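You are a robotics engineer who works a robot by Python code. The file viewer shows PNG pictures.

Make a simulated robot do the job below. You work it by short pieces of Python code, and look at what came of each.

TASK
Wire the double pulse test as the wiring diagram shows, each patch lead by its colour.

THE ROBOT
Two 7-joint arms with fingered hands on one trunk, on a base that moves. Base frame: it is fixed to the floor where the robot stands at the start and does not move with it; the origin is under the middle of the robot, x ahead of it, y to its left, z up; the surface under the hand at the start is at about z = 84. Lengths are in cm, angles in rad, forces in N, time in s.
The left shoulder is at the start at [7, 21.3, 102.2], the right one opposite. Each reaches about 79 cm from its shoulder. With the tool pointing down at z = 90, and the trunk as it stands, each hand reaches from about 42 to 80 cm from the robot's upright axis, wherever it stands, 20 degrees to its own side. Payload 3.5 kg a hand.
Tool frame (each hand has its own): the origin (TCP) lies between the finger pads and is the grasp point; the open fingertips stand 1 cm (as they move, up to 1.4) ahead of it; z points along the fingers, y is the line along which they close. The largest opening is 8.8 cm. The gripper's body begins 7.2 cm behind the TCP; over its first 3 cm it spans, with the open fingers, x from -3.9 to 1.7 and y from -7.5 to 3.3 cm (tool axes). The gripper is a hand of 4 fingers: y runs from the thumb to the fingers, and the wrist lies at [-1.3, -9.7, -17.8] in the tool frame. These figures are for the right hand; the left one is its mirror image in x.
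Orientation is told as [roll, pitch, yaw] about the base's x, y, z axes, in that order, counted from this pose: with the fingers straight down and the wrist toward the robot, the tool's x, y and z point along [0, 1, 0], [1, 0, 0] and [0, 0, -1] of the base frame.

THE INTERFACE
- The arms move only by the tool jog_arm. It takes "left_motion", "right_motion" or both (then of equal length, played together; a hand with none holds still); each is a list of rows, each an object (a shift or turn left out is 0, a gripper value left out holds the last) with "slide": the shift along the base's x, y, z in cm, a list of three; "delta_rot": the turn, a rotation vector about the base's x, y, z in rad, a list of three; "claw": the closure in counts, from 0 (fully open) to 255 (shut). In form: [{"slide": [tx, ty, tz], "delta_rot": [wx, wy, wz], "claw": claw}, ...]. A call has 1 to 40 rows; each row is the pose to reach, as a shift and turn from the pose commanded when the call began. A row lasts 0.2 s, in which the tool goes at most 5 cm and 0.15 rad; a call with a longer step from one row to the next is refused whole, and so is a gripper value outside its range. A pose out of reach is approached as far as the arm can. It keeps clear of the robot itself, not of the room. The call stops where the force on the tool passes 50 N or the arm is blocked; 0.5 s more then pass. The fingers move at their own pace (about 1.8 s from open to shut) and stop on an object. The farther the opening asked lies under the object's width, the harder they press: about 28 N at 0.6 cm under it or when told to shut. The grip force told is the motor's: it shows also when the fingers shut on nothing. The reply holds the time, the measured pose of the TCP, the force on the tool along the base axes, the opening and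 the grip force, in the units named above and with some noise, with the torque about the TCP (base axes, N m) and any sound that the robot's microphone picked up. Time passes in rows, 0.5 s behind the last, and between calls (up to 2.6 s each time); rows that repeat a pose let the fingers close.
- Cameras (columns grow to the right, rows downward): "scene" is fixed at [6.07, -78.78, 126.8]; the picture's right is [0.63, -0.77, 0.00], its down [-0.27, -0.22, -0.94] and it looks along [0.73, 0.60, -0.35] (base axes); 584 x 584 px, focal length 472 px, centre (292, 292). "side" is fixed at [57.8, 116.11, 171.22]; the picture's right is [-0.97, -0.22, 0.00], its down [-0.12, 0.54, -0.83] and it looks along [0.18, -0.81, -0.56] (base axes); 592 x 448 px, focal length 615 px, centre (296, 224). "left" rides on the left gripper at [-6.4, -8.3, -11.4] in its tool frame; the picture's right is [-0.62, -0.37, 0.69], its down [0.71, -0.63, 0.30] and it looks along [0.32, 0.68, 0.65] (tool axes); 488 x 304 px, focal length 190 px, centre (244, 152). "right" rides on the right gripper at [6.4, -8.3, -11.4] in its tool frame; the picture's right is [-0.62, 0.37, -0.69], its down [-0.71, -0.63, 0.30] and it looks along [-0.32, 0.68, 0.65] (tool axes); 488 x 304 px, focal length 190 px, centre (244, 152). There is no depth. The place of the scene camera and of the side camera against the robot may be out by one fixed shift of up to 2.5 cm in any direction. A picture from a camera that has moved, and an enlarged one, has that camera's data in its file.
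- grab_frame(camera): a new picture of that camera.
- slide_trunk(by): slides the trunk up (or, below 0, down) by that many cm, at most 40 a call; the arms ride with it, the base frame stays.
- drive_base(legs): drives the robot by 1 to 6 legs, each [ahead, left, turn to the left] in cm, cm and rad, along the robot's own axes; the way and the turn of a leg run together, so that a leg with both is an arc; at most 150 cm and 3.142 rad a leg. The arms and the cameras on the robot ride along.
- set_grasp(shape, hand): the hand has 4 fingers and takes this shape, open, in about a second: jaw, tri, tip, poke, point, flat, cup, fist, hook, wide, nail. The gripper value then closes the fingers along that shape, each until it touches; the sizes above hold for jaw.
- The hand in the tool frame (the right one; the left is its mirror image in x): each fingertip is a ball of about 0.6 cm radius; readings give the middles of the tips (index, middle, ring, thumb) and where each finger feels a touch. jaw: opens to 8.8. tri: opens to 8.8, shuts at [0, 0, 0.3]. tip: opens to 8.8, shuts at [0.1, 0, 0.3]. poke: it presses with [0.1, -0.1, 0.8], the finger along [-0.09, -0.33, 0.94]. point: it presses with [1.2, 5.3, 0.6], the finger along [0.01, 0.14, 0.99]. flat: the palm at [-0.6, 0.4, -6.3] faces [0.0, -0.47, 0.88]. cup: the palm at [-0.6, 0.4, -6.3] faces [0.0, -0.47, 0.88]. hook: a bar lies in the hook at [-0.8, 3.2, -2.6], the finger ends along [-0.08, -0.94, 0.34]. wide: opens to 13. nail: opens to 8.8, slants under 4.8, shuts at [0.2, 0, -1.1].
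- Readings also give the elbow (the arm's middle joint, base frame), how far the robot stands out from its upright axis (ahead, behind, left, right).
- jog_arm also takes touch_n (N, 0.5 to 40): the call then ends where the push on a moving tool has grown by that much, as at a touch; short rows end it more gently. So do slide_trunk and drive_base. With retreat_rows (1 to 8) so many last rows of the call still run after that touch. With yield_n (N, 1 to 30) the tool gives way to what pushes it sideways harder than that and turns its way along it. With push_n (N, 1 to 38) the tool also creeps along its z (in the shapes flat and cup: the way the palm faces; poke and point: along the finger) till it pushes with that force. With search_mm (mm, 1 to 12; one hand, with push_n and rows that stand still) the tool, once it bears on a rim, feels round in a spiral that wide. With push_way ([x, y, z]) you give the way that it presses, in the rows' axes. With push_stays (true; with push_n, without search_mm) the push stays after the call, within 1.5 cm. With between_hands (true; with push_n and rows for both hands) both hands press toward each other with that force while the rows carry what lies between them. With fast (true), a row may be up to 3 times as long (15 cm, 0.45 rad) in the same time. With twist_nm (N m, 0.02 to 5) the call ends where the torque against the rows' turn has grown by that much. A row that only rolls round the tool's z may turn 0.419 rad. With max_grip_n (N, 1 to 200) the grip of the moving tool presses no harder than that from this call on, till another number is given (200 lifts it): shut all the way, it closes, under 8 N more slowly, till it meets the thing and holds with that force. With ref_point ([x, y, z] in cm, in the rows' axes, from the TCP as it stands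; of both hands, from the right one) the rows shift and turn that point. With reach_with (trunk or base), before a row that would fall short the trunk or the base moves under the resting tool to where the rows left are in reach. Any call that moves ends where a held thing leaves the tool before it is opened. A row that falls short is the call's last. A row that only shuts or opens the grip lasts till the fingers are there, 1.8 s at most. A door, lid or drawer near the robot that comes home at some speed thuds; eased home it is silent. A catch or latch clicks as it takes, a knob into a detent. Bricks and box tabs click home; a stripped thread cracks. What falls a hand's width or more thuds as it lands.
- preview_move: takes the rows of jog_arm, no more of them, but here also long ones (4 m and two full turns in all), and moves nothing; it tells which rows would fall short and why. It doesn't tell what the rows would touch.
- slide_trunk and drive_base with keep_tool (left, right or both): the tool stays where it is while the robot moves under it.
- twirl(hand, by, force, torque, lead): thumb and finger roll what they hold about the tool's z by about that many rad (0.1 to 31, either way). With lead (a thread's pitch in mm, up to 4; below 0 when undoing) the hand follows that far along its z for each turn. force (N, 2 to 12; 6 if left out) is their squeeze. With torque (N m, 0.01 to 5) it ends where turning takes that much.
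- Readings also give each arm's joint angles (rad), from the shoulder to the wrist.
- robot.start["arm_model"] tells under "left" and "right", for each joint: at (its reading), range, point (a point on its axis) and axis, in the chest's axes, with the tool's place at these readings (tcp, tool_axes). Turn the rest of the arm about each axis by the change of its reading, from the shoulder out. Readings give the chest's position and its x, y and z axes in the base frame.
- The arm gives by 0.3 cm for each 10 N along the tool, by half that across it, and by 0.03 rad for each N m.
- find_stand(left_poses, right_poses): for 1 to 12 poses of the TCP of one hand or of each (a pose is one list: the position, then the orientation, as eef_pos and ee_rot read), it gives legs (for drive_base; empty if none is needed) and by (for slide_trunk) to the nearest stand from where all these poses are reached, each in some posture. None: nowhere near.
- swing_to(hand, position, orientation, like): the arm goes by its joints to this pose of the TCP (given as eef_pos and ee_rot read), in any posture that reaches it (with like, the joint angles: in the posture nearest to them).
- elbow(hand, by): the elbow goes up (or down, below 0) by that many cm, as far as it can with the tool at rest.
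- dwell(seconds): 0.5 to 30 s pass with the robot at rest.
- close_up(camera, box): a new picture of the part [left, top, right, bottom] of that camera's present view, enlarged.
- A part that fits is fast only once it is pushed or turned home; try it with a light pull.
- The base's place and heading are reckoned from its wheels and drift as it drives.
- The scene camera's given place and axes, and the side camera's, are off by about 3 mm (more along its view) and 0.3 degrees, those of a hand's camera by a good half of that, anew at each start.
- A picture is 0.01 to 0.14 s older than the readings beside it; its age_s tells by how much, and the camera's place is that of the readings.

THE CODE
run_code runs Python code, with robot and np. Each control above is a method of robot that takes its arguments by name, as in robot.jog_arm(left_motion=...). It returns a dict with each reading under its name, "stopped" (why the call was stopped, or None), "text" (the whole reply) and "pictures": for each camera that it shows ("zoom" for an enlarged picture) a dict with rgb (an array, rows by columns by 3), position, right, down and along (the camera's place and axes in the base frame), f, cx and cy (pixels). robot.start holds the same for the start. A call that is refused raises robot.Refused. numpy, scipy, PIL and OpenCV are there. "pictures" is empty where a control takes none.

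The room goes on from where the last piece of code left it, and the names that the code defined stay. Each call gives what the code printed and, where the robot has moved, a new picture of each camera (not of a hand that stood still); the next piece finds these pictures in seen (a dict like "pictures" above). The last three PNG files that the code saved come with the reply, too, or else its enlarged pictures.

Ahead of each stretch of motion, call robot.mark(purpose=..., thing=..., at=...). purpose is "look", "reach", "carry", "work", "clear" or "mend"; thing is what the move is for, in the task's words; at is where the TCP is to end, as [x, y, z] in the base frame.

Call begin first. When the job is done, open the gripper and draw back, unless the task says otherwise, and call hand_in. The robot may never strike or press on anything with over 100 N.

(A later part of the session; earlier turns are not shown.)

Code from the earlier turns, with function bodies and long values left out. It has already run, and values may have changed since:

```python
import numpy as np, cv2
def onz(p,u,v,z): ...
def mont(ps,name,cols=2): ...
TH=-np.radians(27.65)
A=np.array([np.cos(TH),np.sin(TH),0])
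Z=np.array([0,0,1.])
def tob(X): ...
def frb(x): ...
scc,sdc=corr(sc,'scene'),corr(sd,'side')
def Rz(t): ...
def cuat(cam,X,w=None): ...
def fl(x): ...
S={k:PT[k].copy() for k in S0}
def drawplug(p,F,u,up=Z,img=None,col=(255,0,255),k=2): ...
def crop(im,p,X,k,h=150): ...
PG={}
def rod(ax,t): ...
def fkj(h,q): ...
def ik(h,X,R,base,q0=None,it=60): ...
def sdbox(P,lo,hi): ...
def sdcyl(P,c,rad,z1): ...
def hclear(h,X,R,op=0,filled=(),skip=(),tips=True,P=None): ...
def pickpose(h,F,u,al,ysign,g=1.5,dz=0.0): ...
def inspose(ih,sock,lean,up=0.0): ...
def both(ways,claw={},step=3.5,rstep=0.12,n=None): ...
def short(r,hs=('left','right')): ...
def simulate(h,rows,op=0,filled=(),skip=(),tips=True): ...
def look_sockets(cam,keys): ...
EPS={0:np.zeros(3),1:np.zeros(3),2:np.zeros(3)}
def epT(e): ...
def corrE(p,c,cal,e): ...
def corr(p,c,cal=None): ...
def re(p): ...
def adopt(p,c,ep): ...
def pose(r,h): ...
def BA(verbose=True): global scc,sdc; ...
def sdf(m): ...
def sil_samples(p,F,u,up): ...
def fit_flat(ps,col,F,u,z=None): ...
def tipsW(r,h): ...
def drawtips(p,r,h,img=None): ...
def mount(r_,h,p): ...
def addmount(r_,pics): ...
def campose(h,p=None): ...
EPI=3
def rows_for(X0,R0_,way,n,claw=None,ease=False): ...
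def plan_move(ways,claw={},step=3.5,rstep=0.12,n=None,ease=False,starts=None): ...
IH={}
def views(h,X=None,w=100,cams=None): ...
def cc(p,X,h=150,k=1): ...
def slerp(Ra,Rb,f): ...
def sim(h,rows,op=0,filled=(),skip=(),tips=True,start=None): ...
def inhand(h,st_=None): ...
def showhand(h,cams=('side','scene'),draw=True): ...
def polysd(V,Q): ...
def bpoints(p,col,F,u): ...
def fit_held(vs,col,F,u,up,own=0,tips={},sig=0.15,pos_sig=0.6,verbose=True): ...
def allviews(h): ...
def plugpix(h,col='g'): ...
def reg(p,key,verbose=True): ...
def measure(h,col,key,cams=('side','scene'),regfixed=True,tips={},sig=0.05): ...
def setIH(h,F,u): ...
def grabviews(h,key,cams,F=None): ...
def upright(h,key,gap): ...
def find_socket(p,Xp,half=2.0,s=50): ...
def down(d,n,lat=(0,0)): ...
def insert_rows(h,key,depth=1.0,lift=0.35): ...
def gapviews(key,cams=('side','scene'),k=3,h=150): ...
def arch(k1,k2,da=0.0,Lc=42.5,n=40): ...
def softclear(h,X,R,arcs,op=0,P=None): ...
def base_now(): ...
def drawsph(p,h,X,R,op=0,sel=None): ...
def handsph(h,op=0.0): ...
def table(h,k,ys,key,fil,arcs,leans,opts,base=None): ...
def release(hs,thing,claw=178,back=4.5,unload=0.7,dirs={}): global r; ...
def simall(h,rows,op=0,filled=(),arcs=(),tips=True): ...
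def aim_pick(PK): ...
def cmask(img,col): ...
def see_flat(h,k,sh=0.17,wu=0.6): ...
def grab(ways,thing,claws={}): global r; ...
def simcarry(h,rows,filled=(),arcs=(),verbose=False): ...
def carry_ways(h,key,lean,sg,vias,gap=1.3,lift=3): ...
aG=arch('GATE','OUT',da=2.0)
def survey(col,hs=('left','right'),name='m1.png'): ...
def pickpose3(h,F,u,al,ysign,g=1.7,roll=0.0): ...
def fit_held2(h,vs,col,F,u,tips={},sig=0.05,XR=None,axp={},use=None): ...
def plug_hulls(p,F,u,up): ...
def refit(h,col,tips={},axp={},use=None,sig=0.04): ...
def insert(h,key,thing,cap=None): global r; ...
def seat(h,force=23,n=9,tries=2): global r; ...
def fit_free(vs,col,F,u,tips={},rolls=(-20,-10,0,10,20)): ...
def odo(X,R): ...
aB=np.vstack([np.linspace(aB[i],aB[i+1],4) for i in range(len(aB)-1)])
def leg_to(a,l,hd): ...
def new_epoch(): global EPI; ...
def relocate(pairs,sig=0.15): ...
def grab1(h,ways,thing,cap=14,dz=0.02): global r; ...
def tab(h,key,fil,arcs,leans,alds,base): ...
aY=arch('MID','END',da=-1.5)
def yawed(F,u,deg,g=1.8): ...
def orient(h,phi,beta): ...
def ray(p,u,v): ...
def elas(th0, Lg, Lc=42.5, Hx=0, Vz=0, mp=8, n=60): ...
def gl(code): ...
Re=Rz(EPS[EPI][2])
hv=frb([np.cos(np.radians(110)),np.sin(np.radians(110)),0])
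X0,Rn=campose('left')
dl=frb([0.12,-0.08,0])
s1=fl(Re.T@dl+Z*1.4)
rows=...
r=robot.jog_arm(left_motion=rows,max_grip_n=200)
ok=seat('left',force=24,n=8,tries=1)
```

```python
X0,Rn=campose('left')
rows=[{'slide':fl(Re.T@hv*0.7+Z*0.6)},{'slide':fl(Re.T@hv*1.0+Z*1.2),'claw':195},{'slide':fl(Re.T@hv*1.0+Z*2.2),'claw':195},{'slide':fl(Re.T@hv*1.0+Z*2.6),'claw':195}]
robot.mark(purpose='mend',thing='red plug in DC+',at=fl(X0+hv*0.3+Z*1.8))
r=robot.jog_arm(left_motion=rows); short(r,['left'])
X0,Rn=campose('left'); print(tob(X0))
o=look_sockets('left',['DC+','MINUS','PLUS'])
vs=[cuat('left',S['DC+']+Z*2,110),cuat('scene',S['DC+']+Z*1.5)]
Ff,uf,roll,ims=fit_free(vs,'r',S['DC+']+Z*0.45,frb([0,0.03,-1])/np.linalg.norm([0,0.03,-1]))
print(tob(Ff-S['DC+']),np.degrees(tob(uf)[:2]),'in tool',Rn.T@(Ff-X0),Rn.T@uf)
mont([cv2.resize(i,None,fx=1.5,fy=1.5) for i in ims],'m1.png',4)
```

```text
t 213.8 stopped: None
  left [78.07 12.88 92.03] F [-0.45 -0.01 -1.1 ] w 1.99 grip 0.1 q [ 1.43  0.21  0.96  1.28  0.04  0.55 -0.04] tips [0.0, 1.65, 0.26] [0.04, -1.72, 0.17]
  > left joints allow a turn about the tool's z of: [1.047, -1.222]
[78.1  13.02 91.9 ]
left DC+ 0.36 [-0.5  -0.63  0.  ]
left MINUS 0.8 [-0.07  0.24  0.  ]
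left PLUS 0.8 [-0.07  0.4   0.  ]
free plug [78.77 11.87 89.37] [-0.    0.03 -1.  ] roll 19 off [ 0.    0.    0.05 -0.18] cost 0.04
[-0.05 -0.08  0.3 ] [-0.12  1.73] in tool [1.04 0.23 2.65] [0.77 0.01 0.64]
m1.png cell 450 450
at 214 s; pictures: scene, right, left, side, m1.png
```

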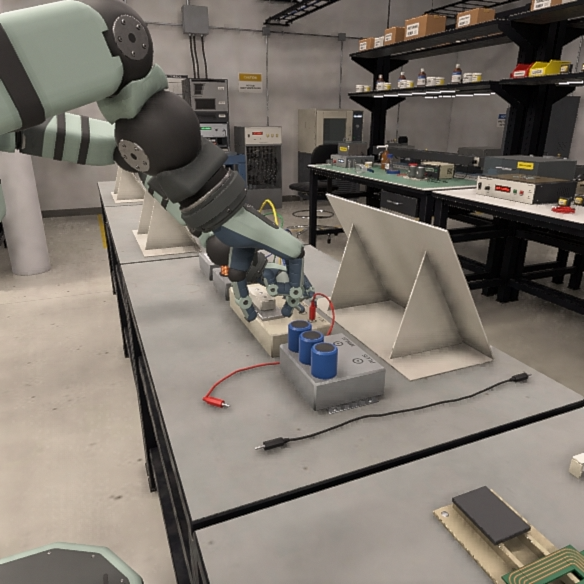

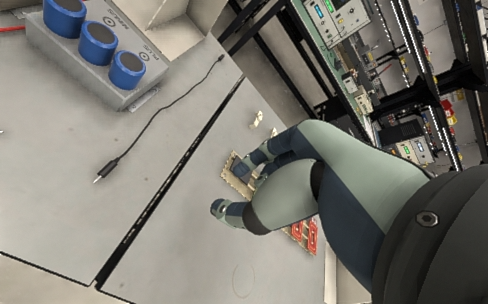

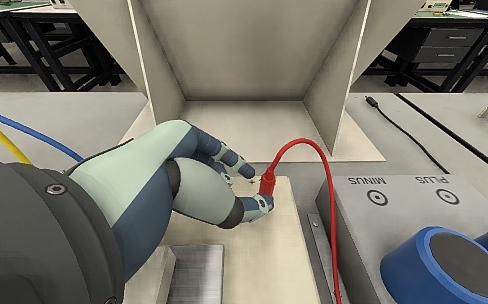

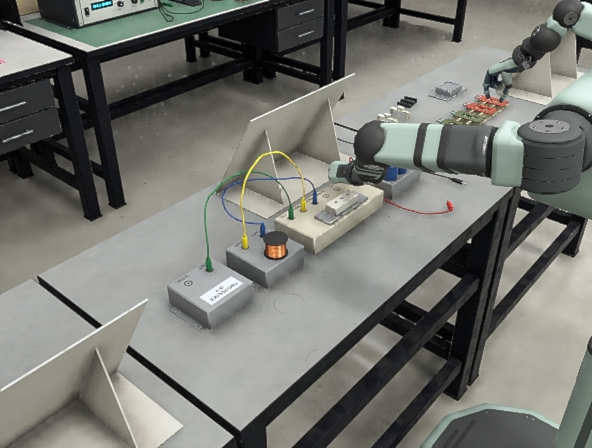

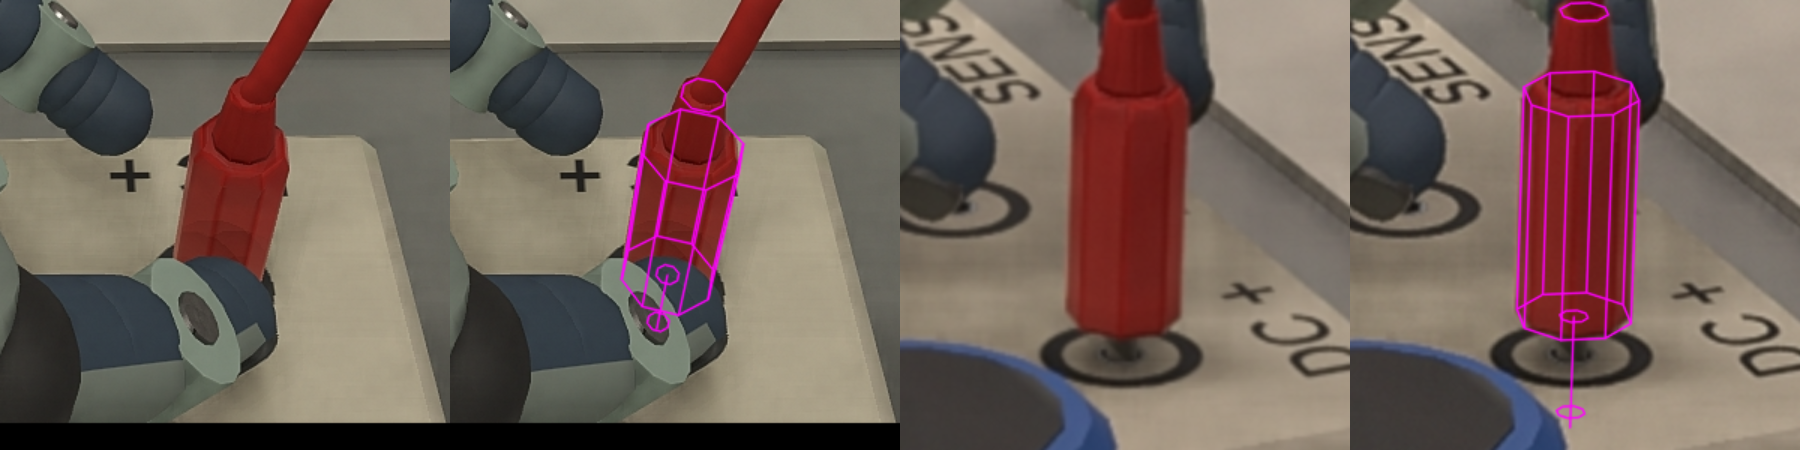

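```python
Pt=Rn.T@(Ff-uf*1.8-X0); dm=Rn@(Pt-np.array([-0.05,0.05,0.18])); print(tob(dm),tob(X0+dm)); s1=fl(Re.T@dm)
rows=[{'slide':fl(Re.T@dm*0.5),'claw':195},{'slide':s1,'claw':195},{'slide':s1,'claw':195},{'slide':s1,'claw':255},{'slide':s1,'claw':255},{'slide':s1,'claw':255}]
robot.mark(purpose='mend',thing='red plug in DC+',at=fl(X0+dm))
r=robot.jog_arm(left_motion=rows,max_grip_n=200); short(r,['left']); print(tob(campose('left')[0]))
mont([cc(cuat('scene',S['DC+']),S['DC+']+Z*1.2,300,4),cc(cuat('left',S['DC+']+Z*2,110),S['DC+']+Z*2,300,2)],'m1.png',2)
```

```text
[ 0.57 -1.07 -0.65] [78.67 11.95 91.25]
t 216.4 stopped: None
  left [78.73 11.73 91.4 ] F [ 0.37 -2.86  2.5 ] w 0.7 grip 23.5 q [ 1.41  0.16  0.97  1.2   0.04  0.52 -0.04] tips [-0.19, 0.65, 0.28] [0.21, -1.0, 0.21]
  > left_mean force: [-0.93, -0.13, 0.19]
  > left_touch: [[-0.07, 0.39, 0.23], -, -, [0.31, -0.55, 0.12]]
  > right_mean force: [-0.22, -0.25, 0.1]
  > left joints allow a turn about the tool's z of: [1.047, -1.047]
[78.78 11.75 91.46]
m1.png cell 600 600
at 216 s; pictures: scene, left, side, m1.png
```

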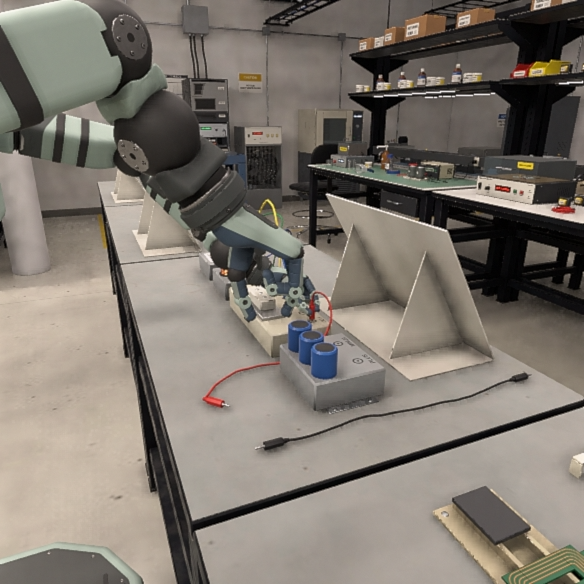

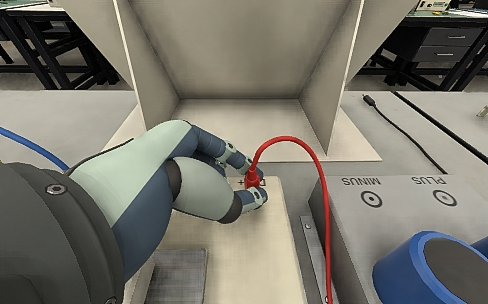

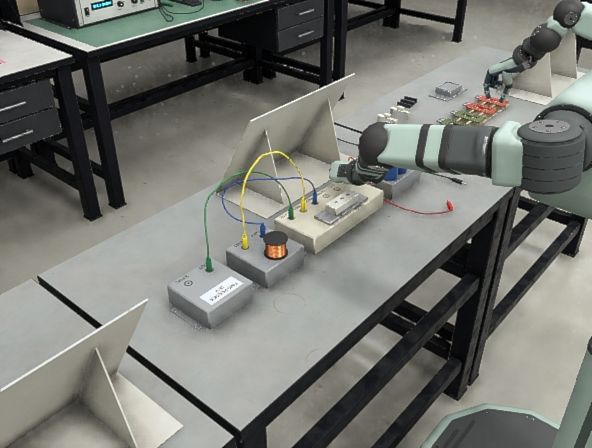

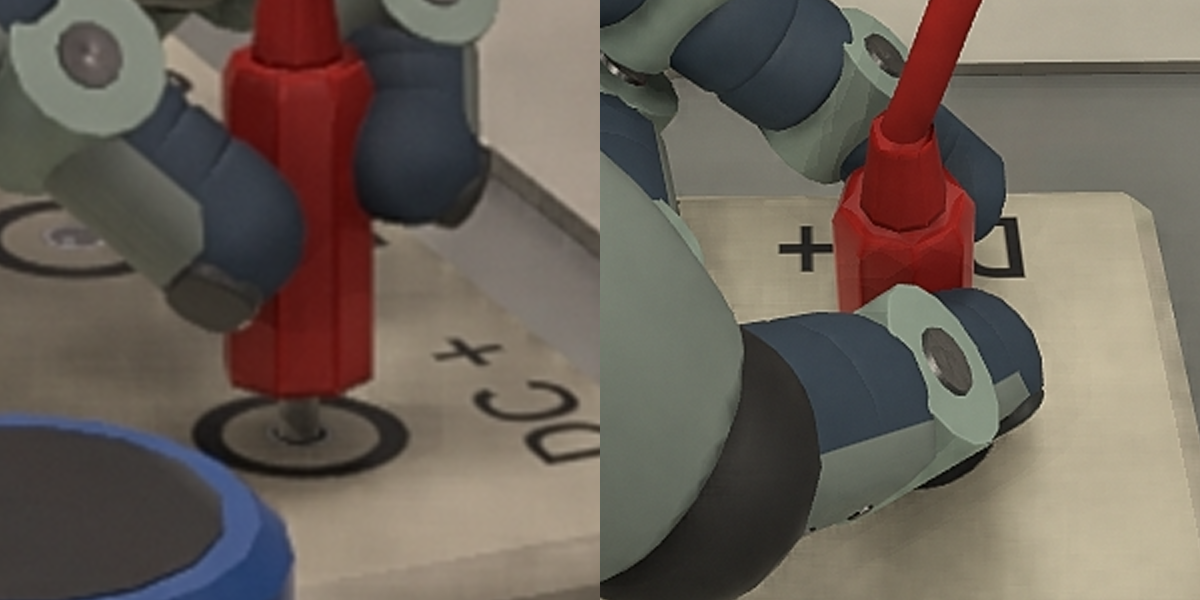

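```python
X0,Rn=campose('left'); dm=hv*0.2-Rn[:,1]*0.17-Z*0.05; s1=fl(Re.T@dm)
rows=[{'claw':207},{'slide':s1,'claw':207},{'slide':s1,'claw':207},{'slide':s1,'claw':255},{'slide':s1,'claw':255}]
robot.mark(purpose='mend',thing='red plug in DC+',at=fl(X0+dm))
r=robot.jog_arm(left_motion=rows,max_grip_n=14); short(r,['left']); print(tob(campose('left')[0]))
mont([cc(cuat('scene',S['DC+']),S['DC+']+Z*1.2,300,4),cc(cuat('left',S['DC+']+Z*2,110),S['DC+']+Z*2,300,2)],'m1.png',2)
```

```text
t 219.3 stopped: None
  left [78.47 11.95 91.37] F [0.66 0.46 2.6 ] w 0.62 grip 14.3 q [ 1.41  0.17  0.96  1.21  0.04  0.53 -0.04] tips [-0.05, 0.78, 0.28] [0.1, -1.08, 0.18]
  > left_mean force: [-0.27, 0.16, 0.58]
  > left_touch: [[-0.08, 0.59, 0.29], -, -, [0.12, -0.61, 0.25]]
  > right_mean force: [0.04, 0.08, -0.04]
  > left joints allow a turn about the tool's z of: [1.047, -1.047]
[78.44 12.12 91.55]
m1.png cell 600 600
at 219 s; pictures: scene, left, side, m1.png
```

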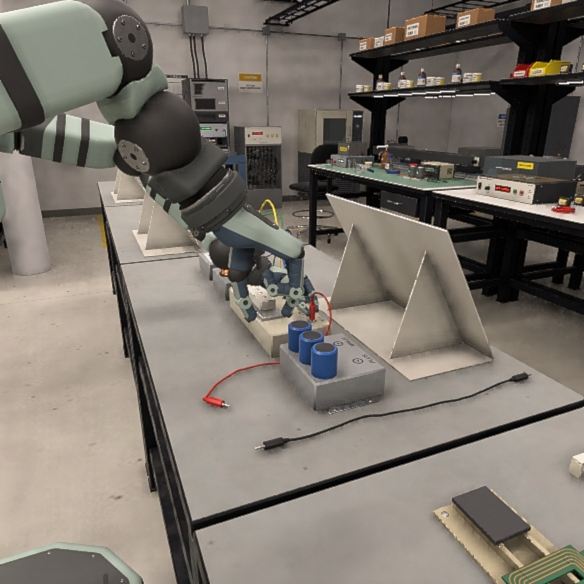

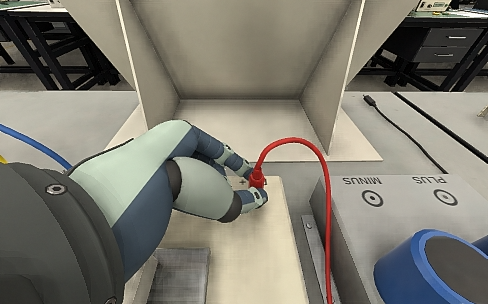

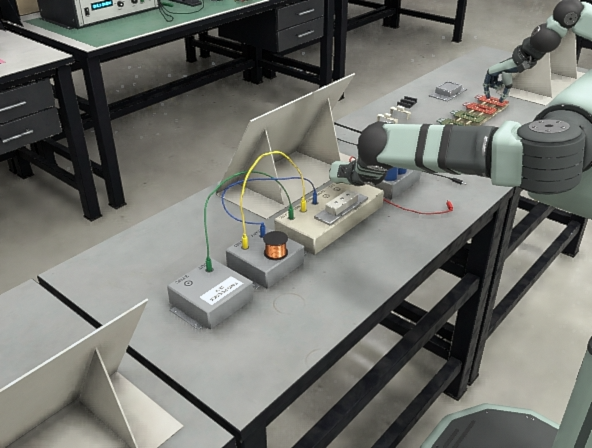

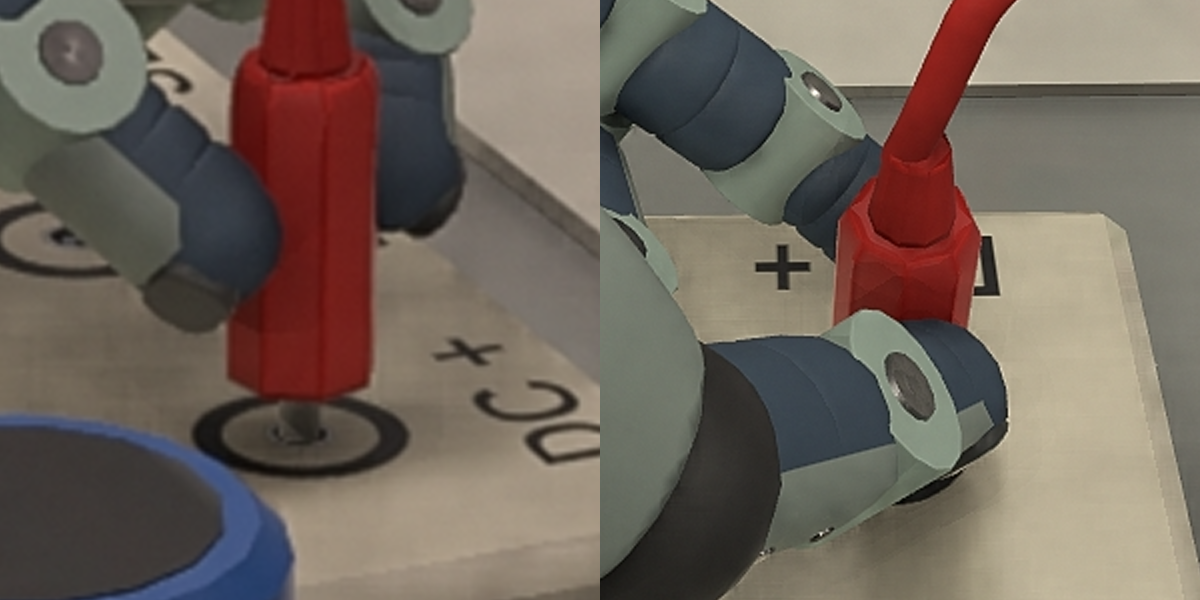

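```python
def seat2(h,force=24,n=9,az=None,k=0.12):
    global r
    z0=campose(h)[0][2]; w=-Z+(0 if az is None else k*frb([np.cos(np.radians(az)),np.sin(np.radians(az)),0])); w=Rz(EPS[EPI][2]).T@w/np.linalg.norm(w)
    r=robot.jog_arm(push_n=force,push_way=fl(w),max_grip_n=200,**{h+'_motion':[{'claw':255}]*n}); short(r,[h]); z1=campose(h)[0][2]; print('sank',round(z0-z1,2),'z',round(z1,2))
    return 'snap' in r['text']
robot.mark(purpose='work',thing='red plug into DC+',at=fl(campose('left')[0]-Z*0.6))
ok=seat2('left',24,9,az=135); print(ok)
mont([cc(cuat('scene',S['DC+']),S['DC+']+Z*1.2,300,4),cc(cuat('left',S['DC+']+Z*2,110),S['DC+']+Z*2,300,2)],'m1.png',2)
```

```text
t 221.3 stopped: None
  left [78.63 12.37 89.89] F [-1.03  2.62 19.7 ] w 0.49 grip 27.8 q [ 1.36  0.15  0.93  1.15 -0.03  0.52 -0.05] tips [-0.16, 0.71, 0.35] [-0.65, -0.84, 0.24]
  > left_mean force: [0.12, 0.99, 14.48]
  > left_touch: [[-0.14, 0.59, 0.3], -, -, [-0.77, -0.55, 0.19]]
  > right_mean force: [0.04, 0.06, 0.15]
  > left joints allow a turn about the tool's z of: [0.873, -1.047]
  > heard: snap
sank 1.51 z 90.04
True
m1.png cell 600 600
at 221 s; pictures: scene, left, side, m1.png
```

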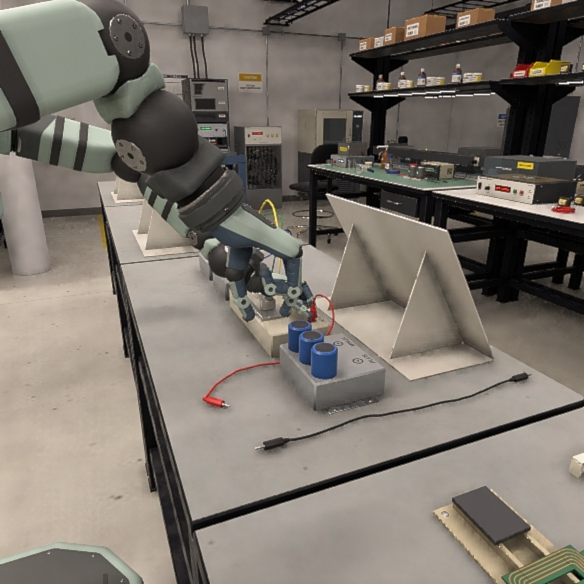

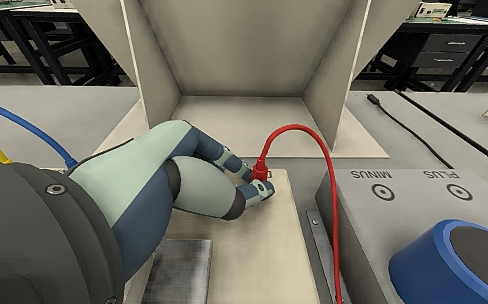

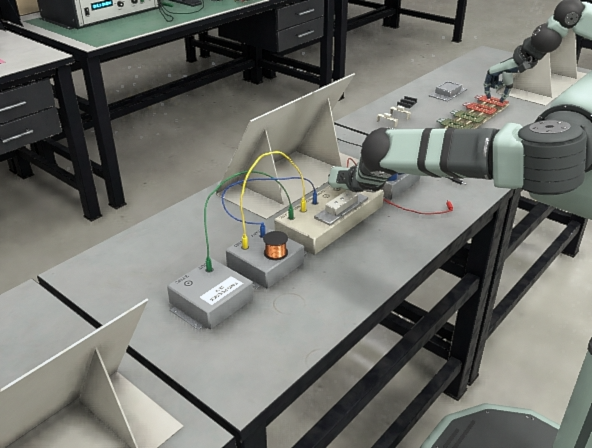

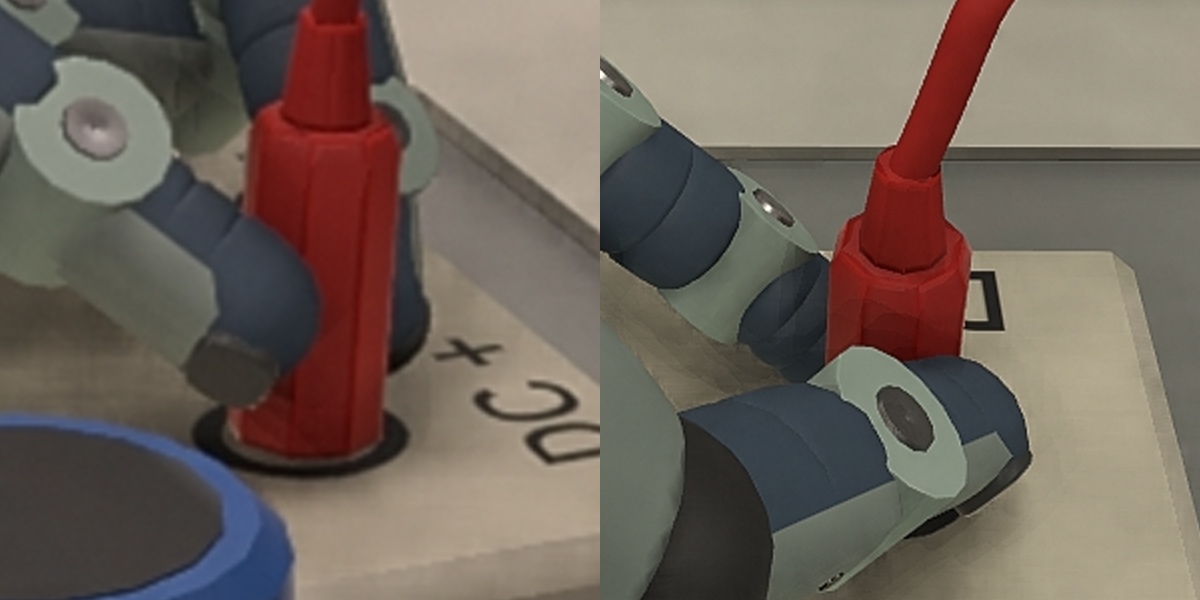

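```python
Rn=campose('left')[1]
release(['left'],'red plug in DC+',claw=178,back=6,unload=1.5,dirs={'left':-Rn[:,2]+Z*0.5-A*0.25})
Fg=onz(scc,223,404,84.65); Bg=onz(scc,205,399,84.65); ug=(Fg-Bg)/np.linalg.norm(Fg-Bg); print(tob(Fg),tob(ug))
ps=[cuat('scene',Fg-ug*1.4),cuat('side',Fg-ug*1.4)]
F,u,e=fit_flat(ps,'r',Fg,ug); print(tob(F),tob(u),e,np.degrees(np.arctan2(tob(u)[1],tob(u)[0])))
mont([cc(p,F-u*1.4,200,2) for p in ps]+[crop(drawplug(p,F,u,k=2),p,F-u*1.4,2,200) for p in ps],'m1.png',4)
```

```text
t 223.7 stopped: None
  left [76.12 15.21 95.03] F [ 0.73 -0.75 -0.8 ] w 2.57 grip 0.0 q [ 1.53  0.32  0.94  1.5   0.06  0.62 -0.02] tips [0.07, 1.9, 0.36] [-0.06, -2.0, 0.36]
  > left joints allow a turn about the tool's z of: [1.396, -1.396]
[56.14 -3.07 84.65] [ 0.67 -0.74  0.  ]
[56.03 -3.11 84.66] [ 0.66 -0.75  0.  ] 0.4950546916153941 -48.959944509093006
m1.png cell 400 400
at 224 s; pictures: scene, left, side, m1.png
```

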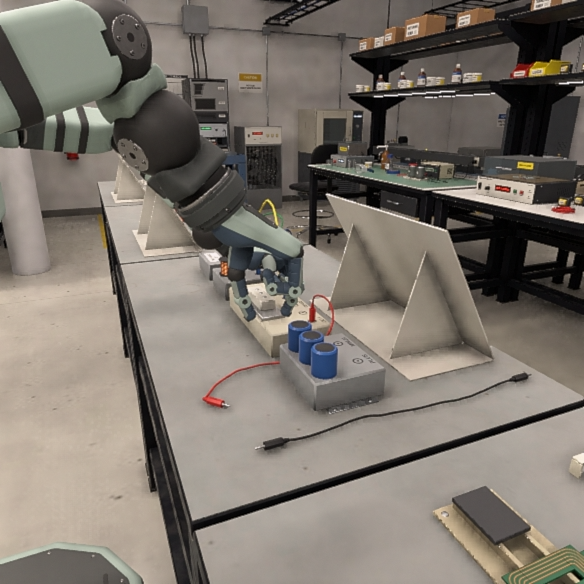

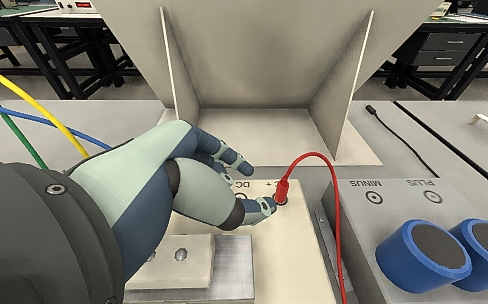

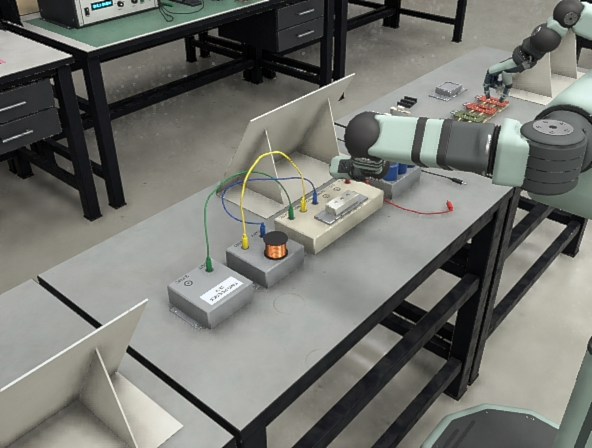

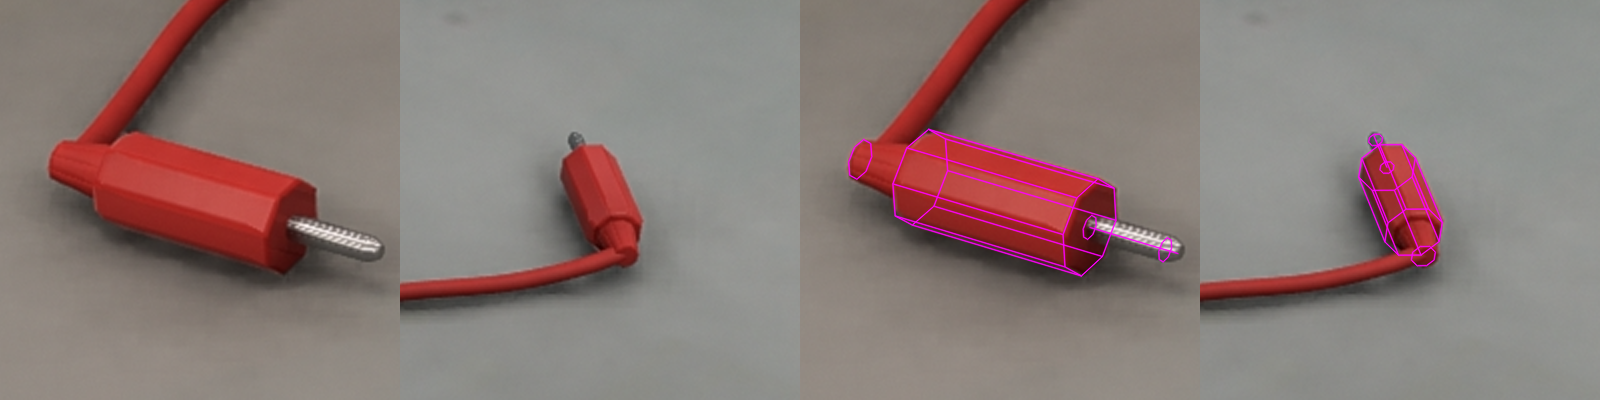

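```python
PG['rF']=(F,u); bs=base_now(); print(bs, tob(r['left_elbow']), tob(r['right_elbow']))
fil=('HIGH','MID','GATE','START','END','OUT','DC+')
for al in (45,52,58):
    X,R,ih=pickpose('right',F,u,np.radians(al),1,g=1.85); q,e,m,P=ik('right',X,R,bs,r['right_joint angles'],it=100); print(al,round(e,2),round(m,2),q.round(2),'elbow',tob(P[3]),'wrist',tob(P[4]),hclear('right',X,R,1.2,fil,tips=False))
tab('right','PLUS',fil,[aG,aB,aY],[250,260,270,280,290,300,310],[45,52,58],bs)
ql=r['left_joint angles']; _,_,Pl,_=fkj('left',np.array(ql)); Pl=frb([bs[0],bs[1],bs[3]])+Pl@Rz(TH+bs[2]).T; print(tob(Pl).round(1))
```

```text
(np.float64(15.139331371787554), np.float64(17.32413188633731), np.float64(0.0010910641809319666), np.float64(126.4)) [ 50.55  45.74 123.83] [ 23.31 -33.15 125.33]
45 0.0 0.38 [ 1.56  0.25  0.28  2.13 -0.12  1.51 -1.5 ] elbow [ 50.71 -10.32 123.37] wrist [ 42.86  -2.53 103.94] (0.7426865011870507, 'table')
52 0.0 0.36 [ 1.48  0.24  0.34  2.09 -0.08  1.64 -1.57] elbow [ 50.43 -10.05 121.06] wrist [ 42.05  -1.34 102.25] (0.6070997424118179, 'table')
58 0.0 0.26 [ 1.41  0.22  0.36  2.05 -0.08  1.75 -1.64] elbow [ 50.18  -9.28 119.25] wrist [ 41.4   -0.44 100.69] (0.48234215605455577, 'table')
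right PLUS ('HIGH', 'MID', 'GATE', 'START', 'END', 'OUT', 'DC+') 45 250:0.1cap/30.9 260:0.8cap/31.1 270:1.5box/31.1 280:1.5box/31.0 290:1.5box/30.8! 300:1.5box/30.7! 310:1.6box/30.6!
right PLUS ('HIGH', 'MID', 'GATE', 'START', 'END', 'OUT', 'DC+') 52 250:0.3cap/30.9 260:0.8cap/31.1 270:1.4cap/31.1 280:1.9box/31.0 290:1.9box/30.8 300:1.9box/30.7! 310:1.9box/30.6!
right PLUS ('HIGH', 'MID', 'GATE', 'START', 'END', 'OUT', 'DC+') 58 250:0.5cap/30.6 260:0.9cap/31.1 270:1.4cap/31.1 280:1.9cap/31.0 290:2.0box/30.8 300:2.0box/30.7! 310:2.0box/30.5!
[[ 21.9  31.9 126.4]
 [ 21.9  38.6 126.4]
 [ 30.3  41.4 126.1]
 [ 50.5  45.8 123.7]
 [ 60.   30.4 110.5]
 [ 62.1  25.3 105.8]
 [ 66.3  23.3 103. ]]
at 224 s; pictures: none, as the robot has not moved
```

```python
X,R,IH['right']=pickpose('right',F,u,np.radians(52),1,g=1.85); X0,Rn=campose('right')
ways={'right':[(X*0.6+X0*0.4+Z*2.5,slerp(Rn,R,0.7)),(X+Z*3.5,R)]}
mv=plan_move(ways,claw={'right':178},step=3.0,rstep=0.11,ease=1); print(len(mv['right_motion']),simall('right',mv['right_motion'],1.2,fil))
pv=robot.preview_move(**mv)['text']; print(pv[:200])
if 'every row' in pv:
    robot.mark(purpose='reach',thing='free red plug',at=fl(X+Z*3.5))
    r=robot.jog_arm(**mv); short(r,['right'])
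    ways,ims=aim_pick({'right':('rF',1,52,1.85)}); mont(ims,'m1.png',1)
```

```text
12 (3.5, 'table', 99)
every row is in reach
right fingertips at the last pose, as now bent (base frame): [[49.7, -26.7, 88.1], [46.8, -24.2, 91.4], [46.6, -24.6, 92.9], [45.8, -27.4, 88.2]]
t 227.8 stopped: None
  right [54.86 -1.52 88.28] F [-0.21 -0.67 -0.3 ] w 2.63 grip 0.1 q [ 1.57  0.26  0.32  2.21 -0.17  1.68 -1.66] tips [0.01, 1.91, 0.35] [-0.02, -1.94, 0.2]
  > right joints allow a turn about the tool's z of: [0.349, -0.349]
rF seen [55.91 -3.15 84.66] -> [55.97 -3.2  84.64] [ 0.67 -0.75  0.  ] fit 0.42 was [56.03 -3.11 84.66]
right [54.69 -1.5  88.45] -> [54.63 -1.65 84.9 ] [-0.02  0.22  0.63]
m1.png cell 488 304
at 228 s; pictures: scene, right, side, m1.png
```

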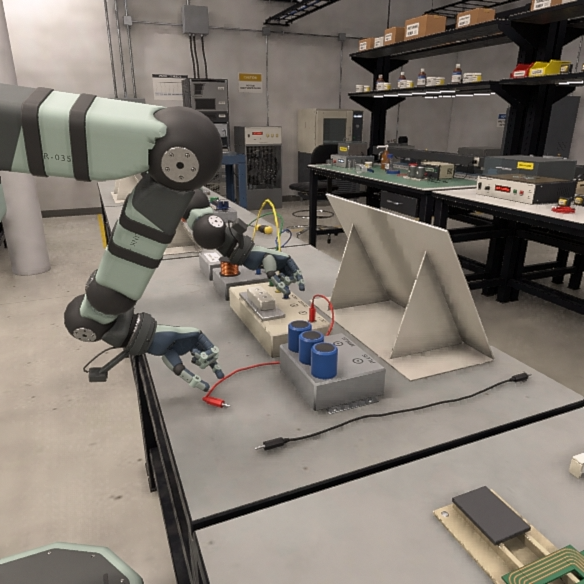

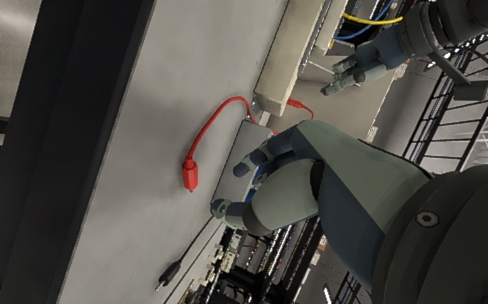

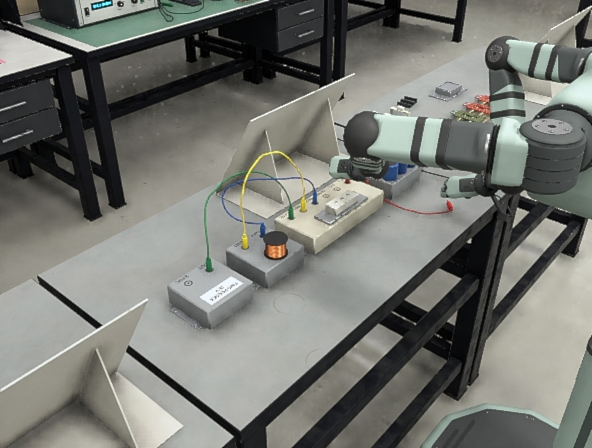

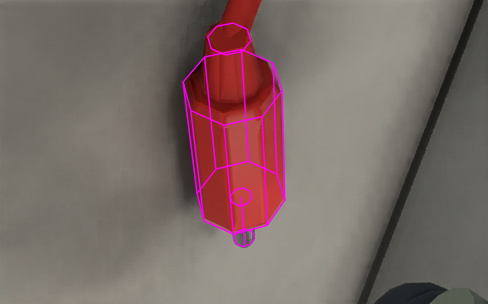

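```python
Xs=np.array([tob(campose('right')[0]) for i in range(8)]); print(Xs.round(2),Xs.mean(0))
```

```text
[[54.69 -1.5  88.45]
 [54.69 -1.5  88.45]
 [54.69 -1.5  88.45]
 [54.69 -1.5  88.45]
 [54.69 -1.5  88.45]
 [54.69 -1.5  88.45]
 [54.69 -1.5  88.45]
 [54.69 -1.5  88.45]] [54.69 -1.5  88.45]
at 228 s; pictures: none, as the robot has not moved
```

```python
grab1('right',ways,'free red plug',cap=14,dz=0.04)
```

```text
t 229.9 stopped: None
  right [54.63 -1.85 84.88] F [0.43 0.68 1.6 ] w 0.53 grip 3.6 q [ 1.49  0.2   0.27  2.09 -0.16  1.66 -1.58] tips [0.03, 0.99, 0.52] [0.03, -1.33, 0.26]
  > left_mean force: [0.04, 0.25, -0.13]
  > right_mean force: [0.17, 0.09, 0.47]
  > right_touch: [[0.2, 0.88, 0.78], -, -, [0.02, -0.53, 0.27]]
  > right joints allow a turn about the tool's z of: [0.524, -2.618]
[54.63 -1.7  84.84]
m1.png cell 300 300
at 230 s; pictures: scene, right, side, m1.png
```

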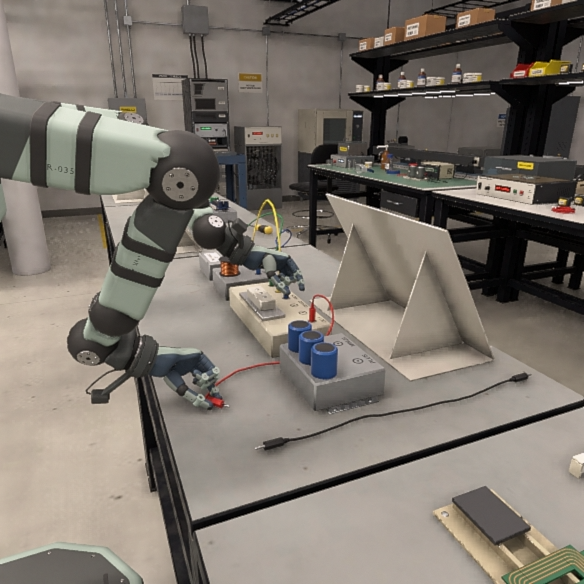

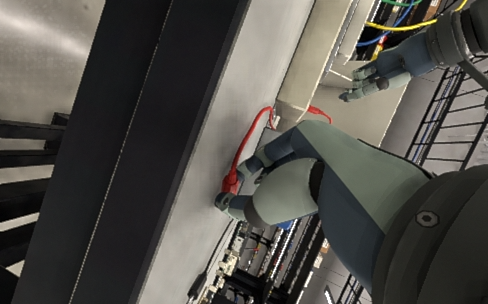

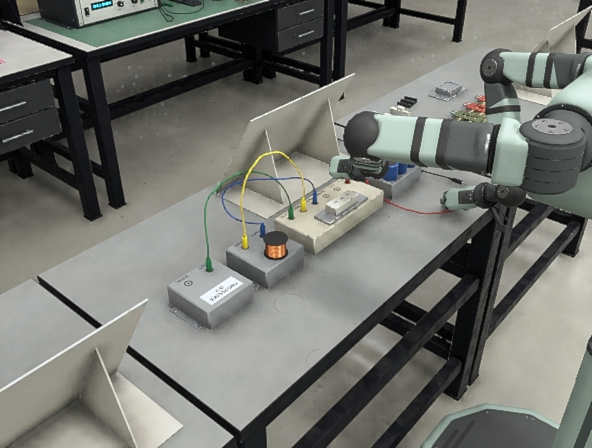

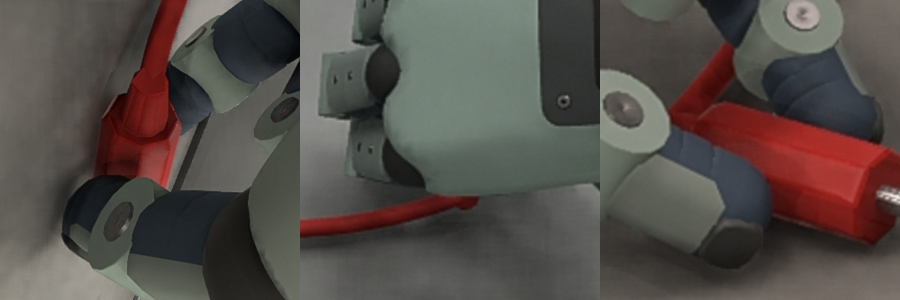

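```python
from scipy.optimize import minimize
import matplotlib; matplotlib.use('Agg'); import matplotlib.pyplot as plt
def envsd(P,plugs=()):
    D=[P[:,2]-84.05]+[sdbox(P,[68.9,l0,70],[82,l1,89]) for l0,l1 in((-9.8,5.2),(9,38),(41.7,54.6))]+[sdcyl(P,(71.9,l),2.15,93.6) for l in(2.35,-2.45,-7.3)]+[sdbox(P,[70.4,18.6,80],[73.8,28.3,92])]
    t=np.clip(((P[:,0]-92.5)*15.1+(P[:,2]-110.5)*-26.3)/(15.1**2+26.3**2),0,1)
    D.append(np.sqrt((P[:,0]-92.5-15.1*t)**2+(P[:,2]-110.5+26.3*t)**2+np.maximum(0,np.abs(P[:,1]-12.8)-21.3)**2)-0.3)
    D+=[np.sqrt((P[:,1]-l)**2+np.maximum(0,np.maximum((90.2+(P[:,2]-84)*0.265-P[:,0])*0.966,P[:,2]-104))**2)-0.6 for l in(0.4,26.5)]
    D+=[sdcyl(P,tob(S[k])[:2],0.65,92.3) for k in plugs]
    return np.min(D,0)
def rod(T,p0,t0,p1,t1=None,Lg=10,Lc=42.5,plugs=(),drag=0.3,it=300):
    n=len(T); ds=Lc/n; EI=Lg**3; Pp=p0+np.cumsum(T,0)*ds
    def f(x):
        V=x.reshape(n,3); nv=np.linalg.norm(V,axis=1)[:,None]; t=V/nv; P=p0+np.cumsum(t,0)*ds; g=np.zeros((n,3)); d=np.diff(t,axis=0)
        E=EI/ds/2*(d*d).sum(); g[1:]+=EI/ds*d; g[:-1]-=EI/ds*d
        for i,tt in((0,t0),(-1,t1)):
            if tt is not None: e=t[i]-tt; E+=EI/ds*(e@e); g[i]+=2*EI/ds*e
        G=np.zeros((n,3)); E+=P[:,2].sum()*ds; G[:,2]+=ds; e=P[-1]-p1; E+=100*(e@e); G[-1]+=200*e
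        e=P-Pp; E+=drag*0.02*(e*e).sum(); G+=drag*0.04*e
        s=envsd(P,plugs); k=s<0.3
        if k.any():
            Q=P[k]; N=np.stack([(envsd(Q+v,plugs)-s[k])/0.02 for v in np.eye(3)*0.02],1); pen=0.3-s[k]; E+=30*(pen@pen); G[k]-=60*pen[:,None]*N
        g+=np.cumsum(G[::-1],0)[::-1]*ds; g=(g-t*(g*t).sum(1)[:,None])/nv
        return E,g.ravel()
    V=minimize(f,T.ravel(),jac=True,method='L-BFGS-B',options=dict(maxiter=it)).x.reshape(n,3); T=V/np.linalg.norm(V,axis=1)[:,None]
    return T,np.vstack([p0,p0+np.cumsum(T,0)*ds])
def resamp(P,n=30):
    P=np.array(P,float); s=np.r_[0,np.cumsum(np.linalg.norm(np.diff(P,axis=0),axis=1))]; Q=np.stack([np.interp(np.linspace(0,s[-1],n+1),s,P[:,i]) for i in range(3)],1); T=np.diff(Q,axis=0); return T/np.linalg.norm(T,axis=1)[:,None]
def plotenv(ax):
    for l0,l1 in((-9.8,5.2),(9,38)): ax.plot([-l0,-l1,-l1,-l0,-l0],[68.9,68.9,82,82,68.9],'k',lw=.6)
    for l in(2.35,-2.45,-7.3): ax.add_patch(plt.Circle((-l,71.9),2.15,fill=False,color='b'))
    for k in('PLUS','MINUS','DC+','DC-','SENSE','HIGH'): ax.plot(-tob(S[k])[1],tob(S[k])[0],'ko',ms=3)
    ax.plot([-.4,-.4],[90,100],'k'); ax.set_aspect('equal')
pD=tob(S['DC+'])+[0,0,3.7]; T0=resamp([pD,(79,9,96),(77,6.5,93),(70,7,86),(62,7,84.4),(53.6,-0.3,84.6)])
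paths={'back':[(53.6,-0.3,84.6),(56,-3,95),(62,-7,108),(72,-11,113),(83,-12,111),(86.5,-11,105),(85,-8,99),(80,-6.3,96.5),(78.75,-6,92.8)],
       'direct':[(53.6,-0.3,84.6),(56,-3,95),(62,-7,103),(72,-8,102),(78,-6.3,98),(78.75,-6,92.8)]}
fig,axs=plt.subplots(2,2,figsize=(13,10))
for j,(nm,W) in enumerate(paths.items()):
    T=T0.copy(); W=np.array(W,float); plotenv(axs[0,j])
    for i in range(len(W)-1):
        for f in(0.25,0.5,0.75,1): T,P=rod(T,pD,Z,W[i]+(W[i+1]-W[i])*f,it=150)
        axs[0,j].plot(-P[:,1],P[:,0]); axs[1,j].plot(-P[:,1],P[:,2])
    for k in range(4): T,P=rod(T,pD,Z,W[-1],drag=0.05)
    axs[0,j].plot(-P[:,1],P[:,0],'r',lw=3); axs[1,j].plot(-P[:,1],P[:,2],'r',lw=3); axs[1,j].set_aspect('equal')
plt.savefig('m1.png',dpi=80); plt.close()
```

```text
Traceback (most recent call last):
  File "code144", line 2, in <module>
    import matplotlib; matplotlib.use('Agg'); import matplotlib.pyplot as plt
    ^^^^^^^^^^^^^^^^^
ModuleNotFoundError: No module named 'matplotlib'
at 230 s; pictures: none, as the robot has not moved
```

```python
from scipy.optimize import minimize
def envsd(P,plugs=()):
    D=[P[:,2]-84.05]+[sdbox(P,[68.9,l0,70],[82,l1,89]) for l0,l1 in((-9.8,5.2),(9,38),(41.7,54.6))]+[sdcyl(P,(71.9,l),2.15,93.6) for l in(2.35,-2.45,-7.3)]+[sdbox(P,[70.4,18.6,80],[73.8,28.3,92])]
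    t=np.clip(((P[:,0]-92.5)*15.1+(P[:,2]-110.5)*-26.3)/(15.1**2+26.3**2),0,1)
    D.append(np.sqrt((P[:,0]-92.5-15.1*t)**2+(P[:,2]-110.5+26.3*t)**2+np.maximum(0,np.abs(P[:,1]-12.8)-21.3)**2)-0.3)
    D+=[np.sqrt((P[:,1]-l)**2+np.maximum(0,np.maximum((90.2+(P[:,2]-84)*0.265-P[:,0])*0.966,P[:,2]-104))**2)-0.6 for l in(0.4,26.5)]
    D+=[sdcyl(P,tob(S[k])[:2],0.65,92.3) for k in plugs]
    return np.min(D,0)
def rod(T,p0,t0,p1,t1=None,Lg=10,Lc=42.5,plugs=(),drag=0.3,it=300):
    n=len(T); ds=Lc/n; EI=Lg**3; Pp=p0+np.cumsum(T,0)*ds
    def f(x):
        V=x.reshape(n,3); nv=np.linalg.norm(V,axis=1)[:,None]; t=V/nv; P=p0+np.cumsum(t,0)*ds; g=np.zeros((n,3)); d=np.diff(t,axis=0)
        E=EI/ds/2*(d*d).sum(); g[1:]+=EI/ds*d; g[:-1]-=EI/ds*d
        for i,tt in((0,t0),(-1,t1)):
            if tt is not None: e=t[i]-tt; E+=EI/ds*(e@e); g[i]+=2*EI/ds*e
        G=np.zeros((n,3)); E+=P[:,2].sum()*ds; G[:,2]+=ds; e=P[-1]-p1; E+=100*(e@e); G[-1]+=200*e
        e=P-Pp; E+=drag*0.02*(e*e).sum(); G+=drag*0.04*e
        s=envsd(P,plugs); k=s<0.3
        if k.any():
            Q=P[k]; N=(envsd((Q[:,None]+np.eye(3)*0.02).reshape(-1,3),plugs).reshape(-1,3)-s[k][:,None])/0.02; pen=0.3-s[k]; E+=30*(pen@pen); G[k]-=60*pen[:,None]*N
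        g+=np.cumsum(G[::-1],0)[::-1]*ds; g=(g-t*(g*t).sum(1)[:,None])/nv
        return E,g.ravel()
    V=minimize(f,T.ravel(),jac=True,method='L-BFGS-B',options=dict(maxiter=it)).x.reshape(n,3); T=V/np.linalg.norm(V,axis=1)[:,None]
    return T,np.vstack([p0,p0+np.cumsum(T,0)*ds])
def resamp(P,n=30):
    P=np.array(P,float); s=np.r_[0,np.cumsum(np.linalg.norm(np.diff(P,axis=0),axis=1))]; Q=np.stack([np.interp(np.linspace(0,s[-1],n+1),s,P[:,i]) for i in range(3)],1); T=np.diff(Q,axis=0); return T/np.linalg.norm(T,axis=1)[:,None]
def plotrods(Ps,last=1):
    im=np.full((800,560,3),255,np.uint8); k=9
    top=lambda P:np.stack([(32-P[:,1])*k,(100-P[:,0])*k],1).astype(np.int32); fr=lambda P:np.stack([(32-P[:,1])*k,790-(P[:,2]-84)*k],1).astype(np.int32)
    def pl(P,c,t=1,v=(top,fr)):
        for g in v: cv2.polylines(im,[g(np.array(P,float))],False,c,t,cv2.LINE_AA)
    for l0,l1 in((-9.8,5.2),(9,38)): pl([(68.9,l0,84),(68.9,l0,89),(68.9,l1,89),(82,l1,89),(82,l1,84),(82,l0,84),(68.9,l0,84)],(0,0,0))
    th=np.linspace(0,6.3,20)
    for l in(2.35,-2.45,-7.3): pl(np.stack([71.9+2.15*np.cos(th),l+2.15*np.sin(th),th*0+93.6],1),(0,0,255))
    for s in('PLUS','MINUS','DC+','DC-','SENSE','HIGH'): c=tob(S[s]); pl(np.stack([c[0]+.6*np.cos(th),c[1]+.6*np.sin(th),th*0+89],1),(0,0,0))
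    pl([(90.2,.4,84),(100,.4,84)],(0,0,0),2); pl([(46.8,-40,84),(46.8,40,84)],(0,0,0))
    for i,P in enumerate(Ps):
        if i>=len(Ps)-last: pl(P,[(255,0,0),(0,0,0)][(i-len(Ps)+last)%2],3)
        else: pl(P,(int(200*i/len(Ps)),160,int(255-200*i/len(Ps))))
    return im
def runpath(T,p0,W,plugs=(),Lg=10):
    W=np.array(W,float); Ps=[]
    for i in range(len(W)-1):
        for f in(0.25,0.5,0.75,1): T,P=rod(T,p0,Z,W[i]+(W[i+1]-W[i])*f,it=120,plugs=plugs,Lg=Lg)
        Ps.append(P)
    for k in range(3): T,P=rod(T,p0,Z,W[-1],drag=0.05,plugs=plugs,Lg=Lg)
    return Ps+[P]
pD=tob(S['DC+'])+[0,0,3.7]; T0=resamp([pD,(79,9,96),(77,6.5,93),(70,7,86),(62,7,84.4),(53.6,-0.3,84.6)])
paths={'back':[(53.6,-0.3,84.6),(56,-3,95),(62,-7,108),(72,-11,113),(83,-12,111),(86.5,-11,105),(85,-8,99),(80,-6.3,96.5),(78.75,-6,92.8)],
       'direct':[(53.6,-0.3,84.6),(56,-3,95),(62,-7,103),(72,-8,102),(78,-6.3,98),(78.75,-6,92.8)]}
res_={k:runpath(T0,pD,W) for k,W in paths.items()}
mont([plotrods(v) for v in res_.values()],'m1.png',2)
```

```text
m1.png cell 560 800
at 230 s; pictures: m1.png
```

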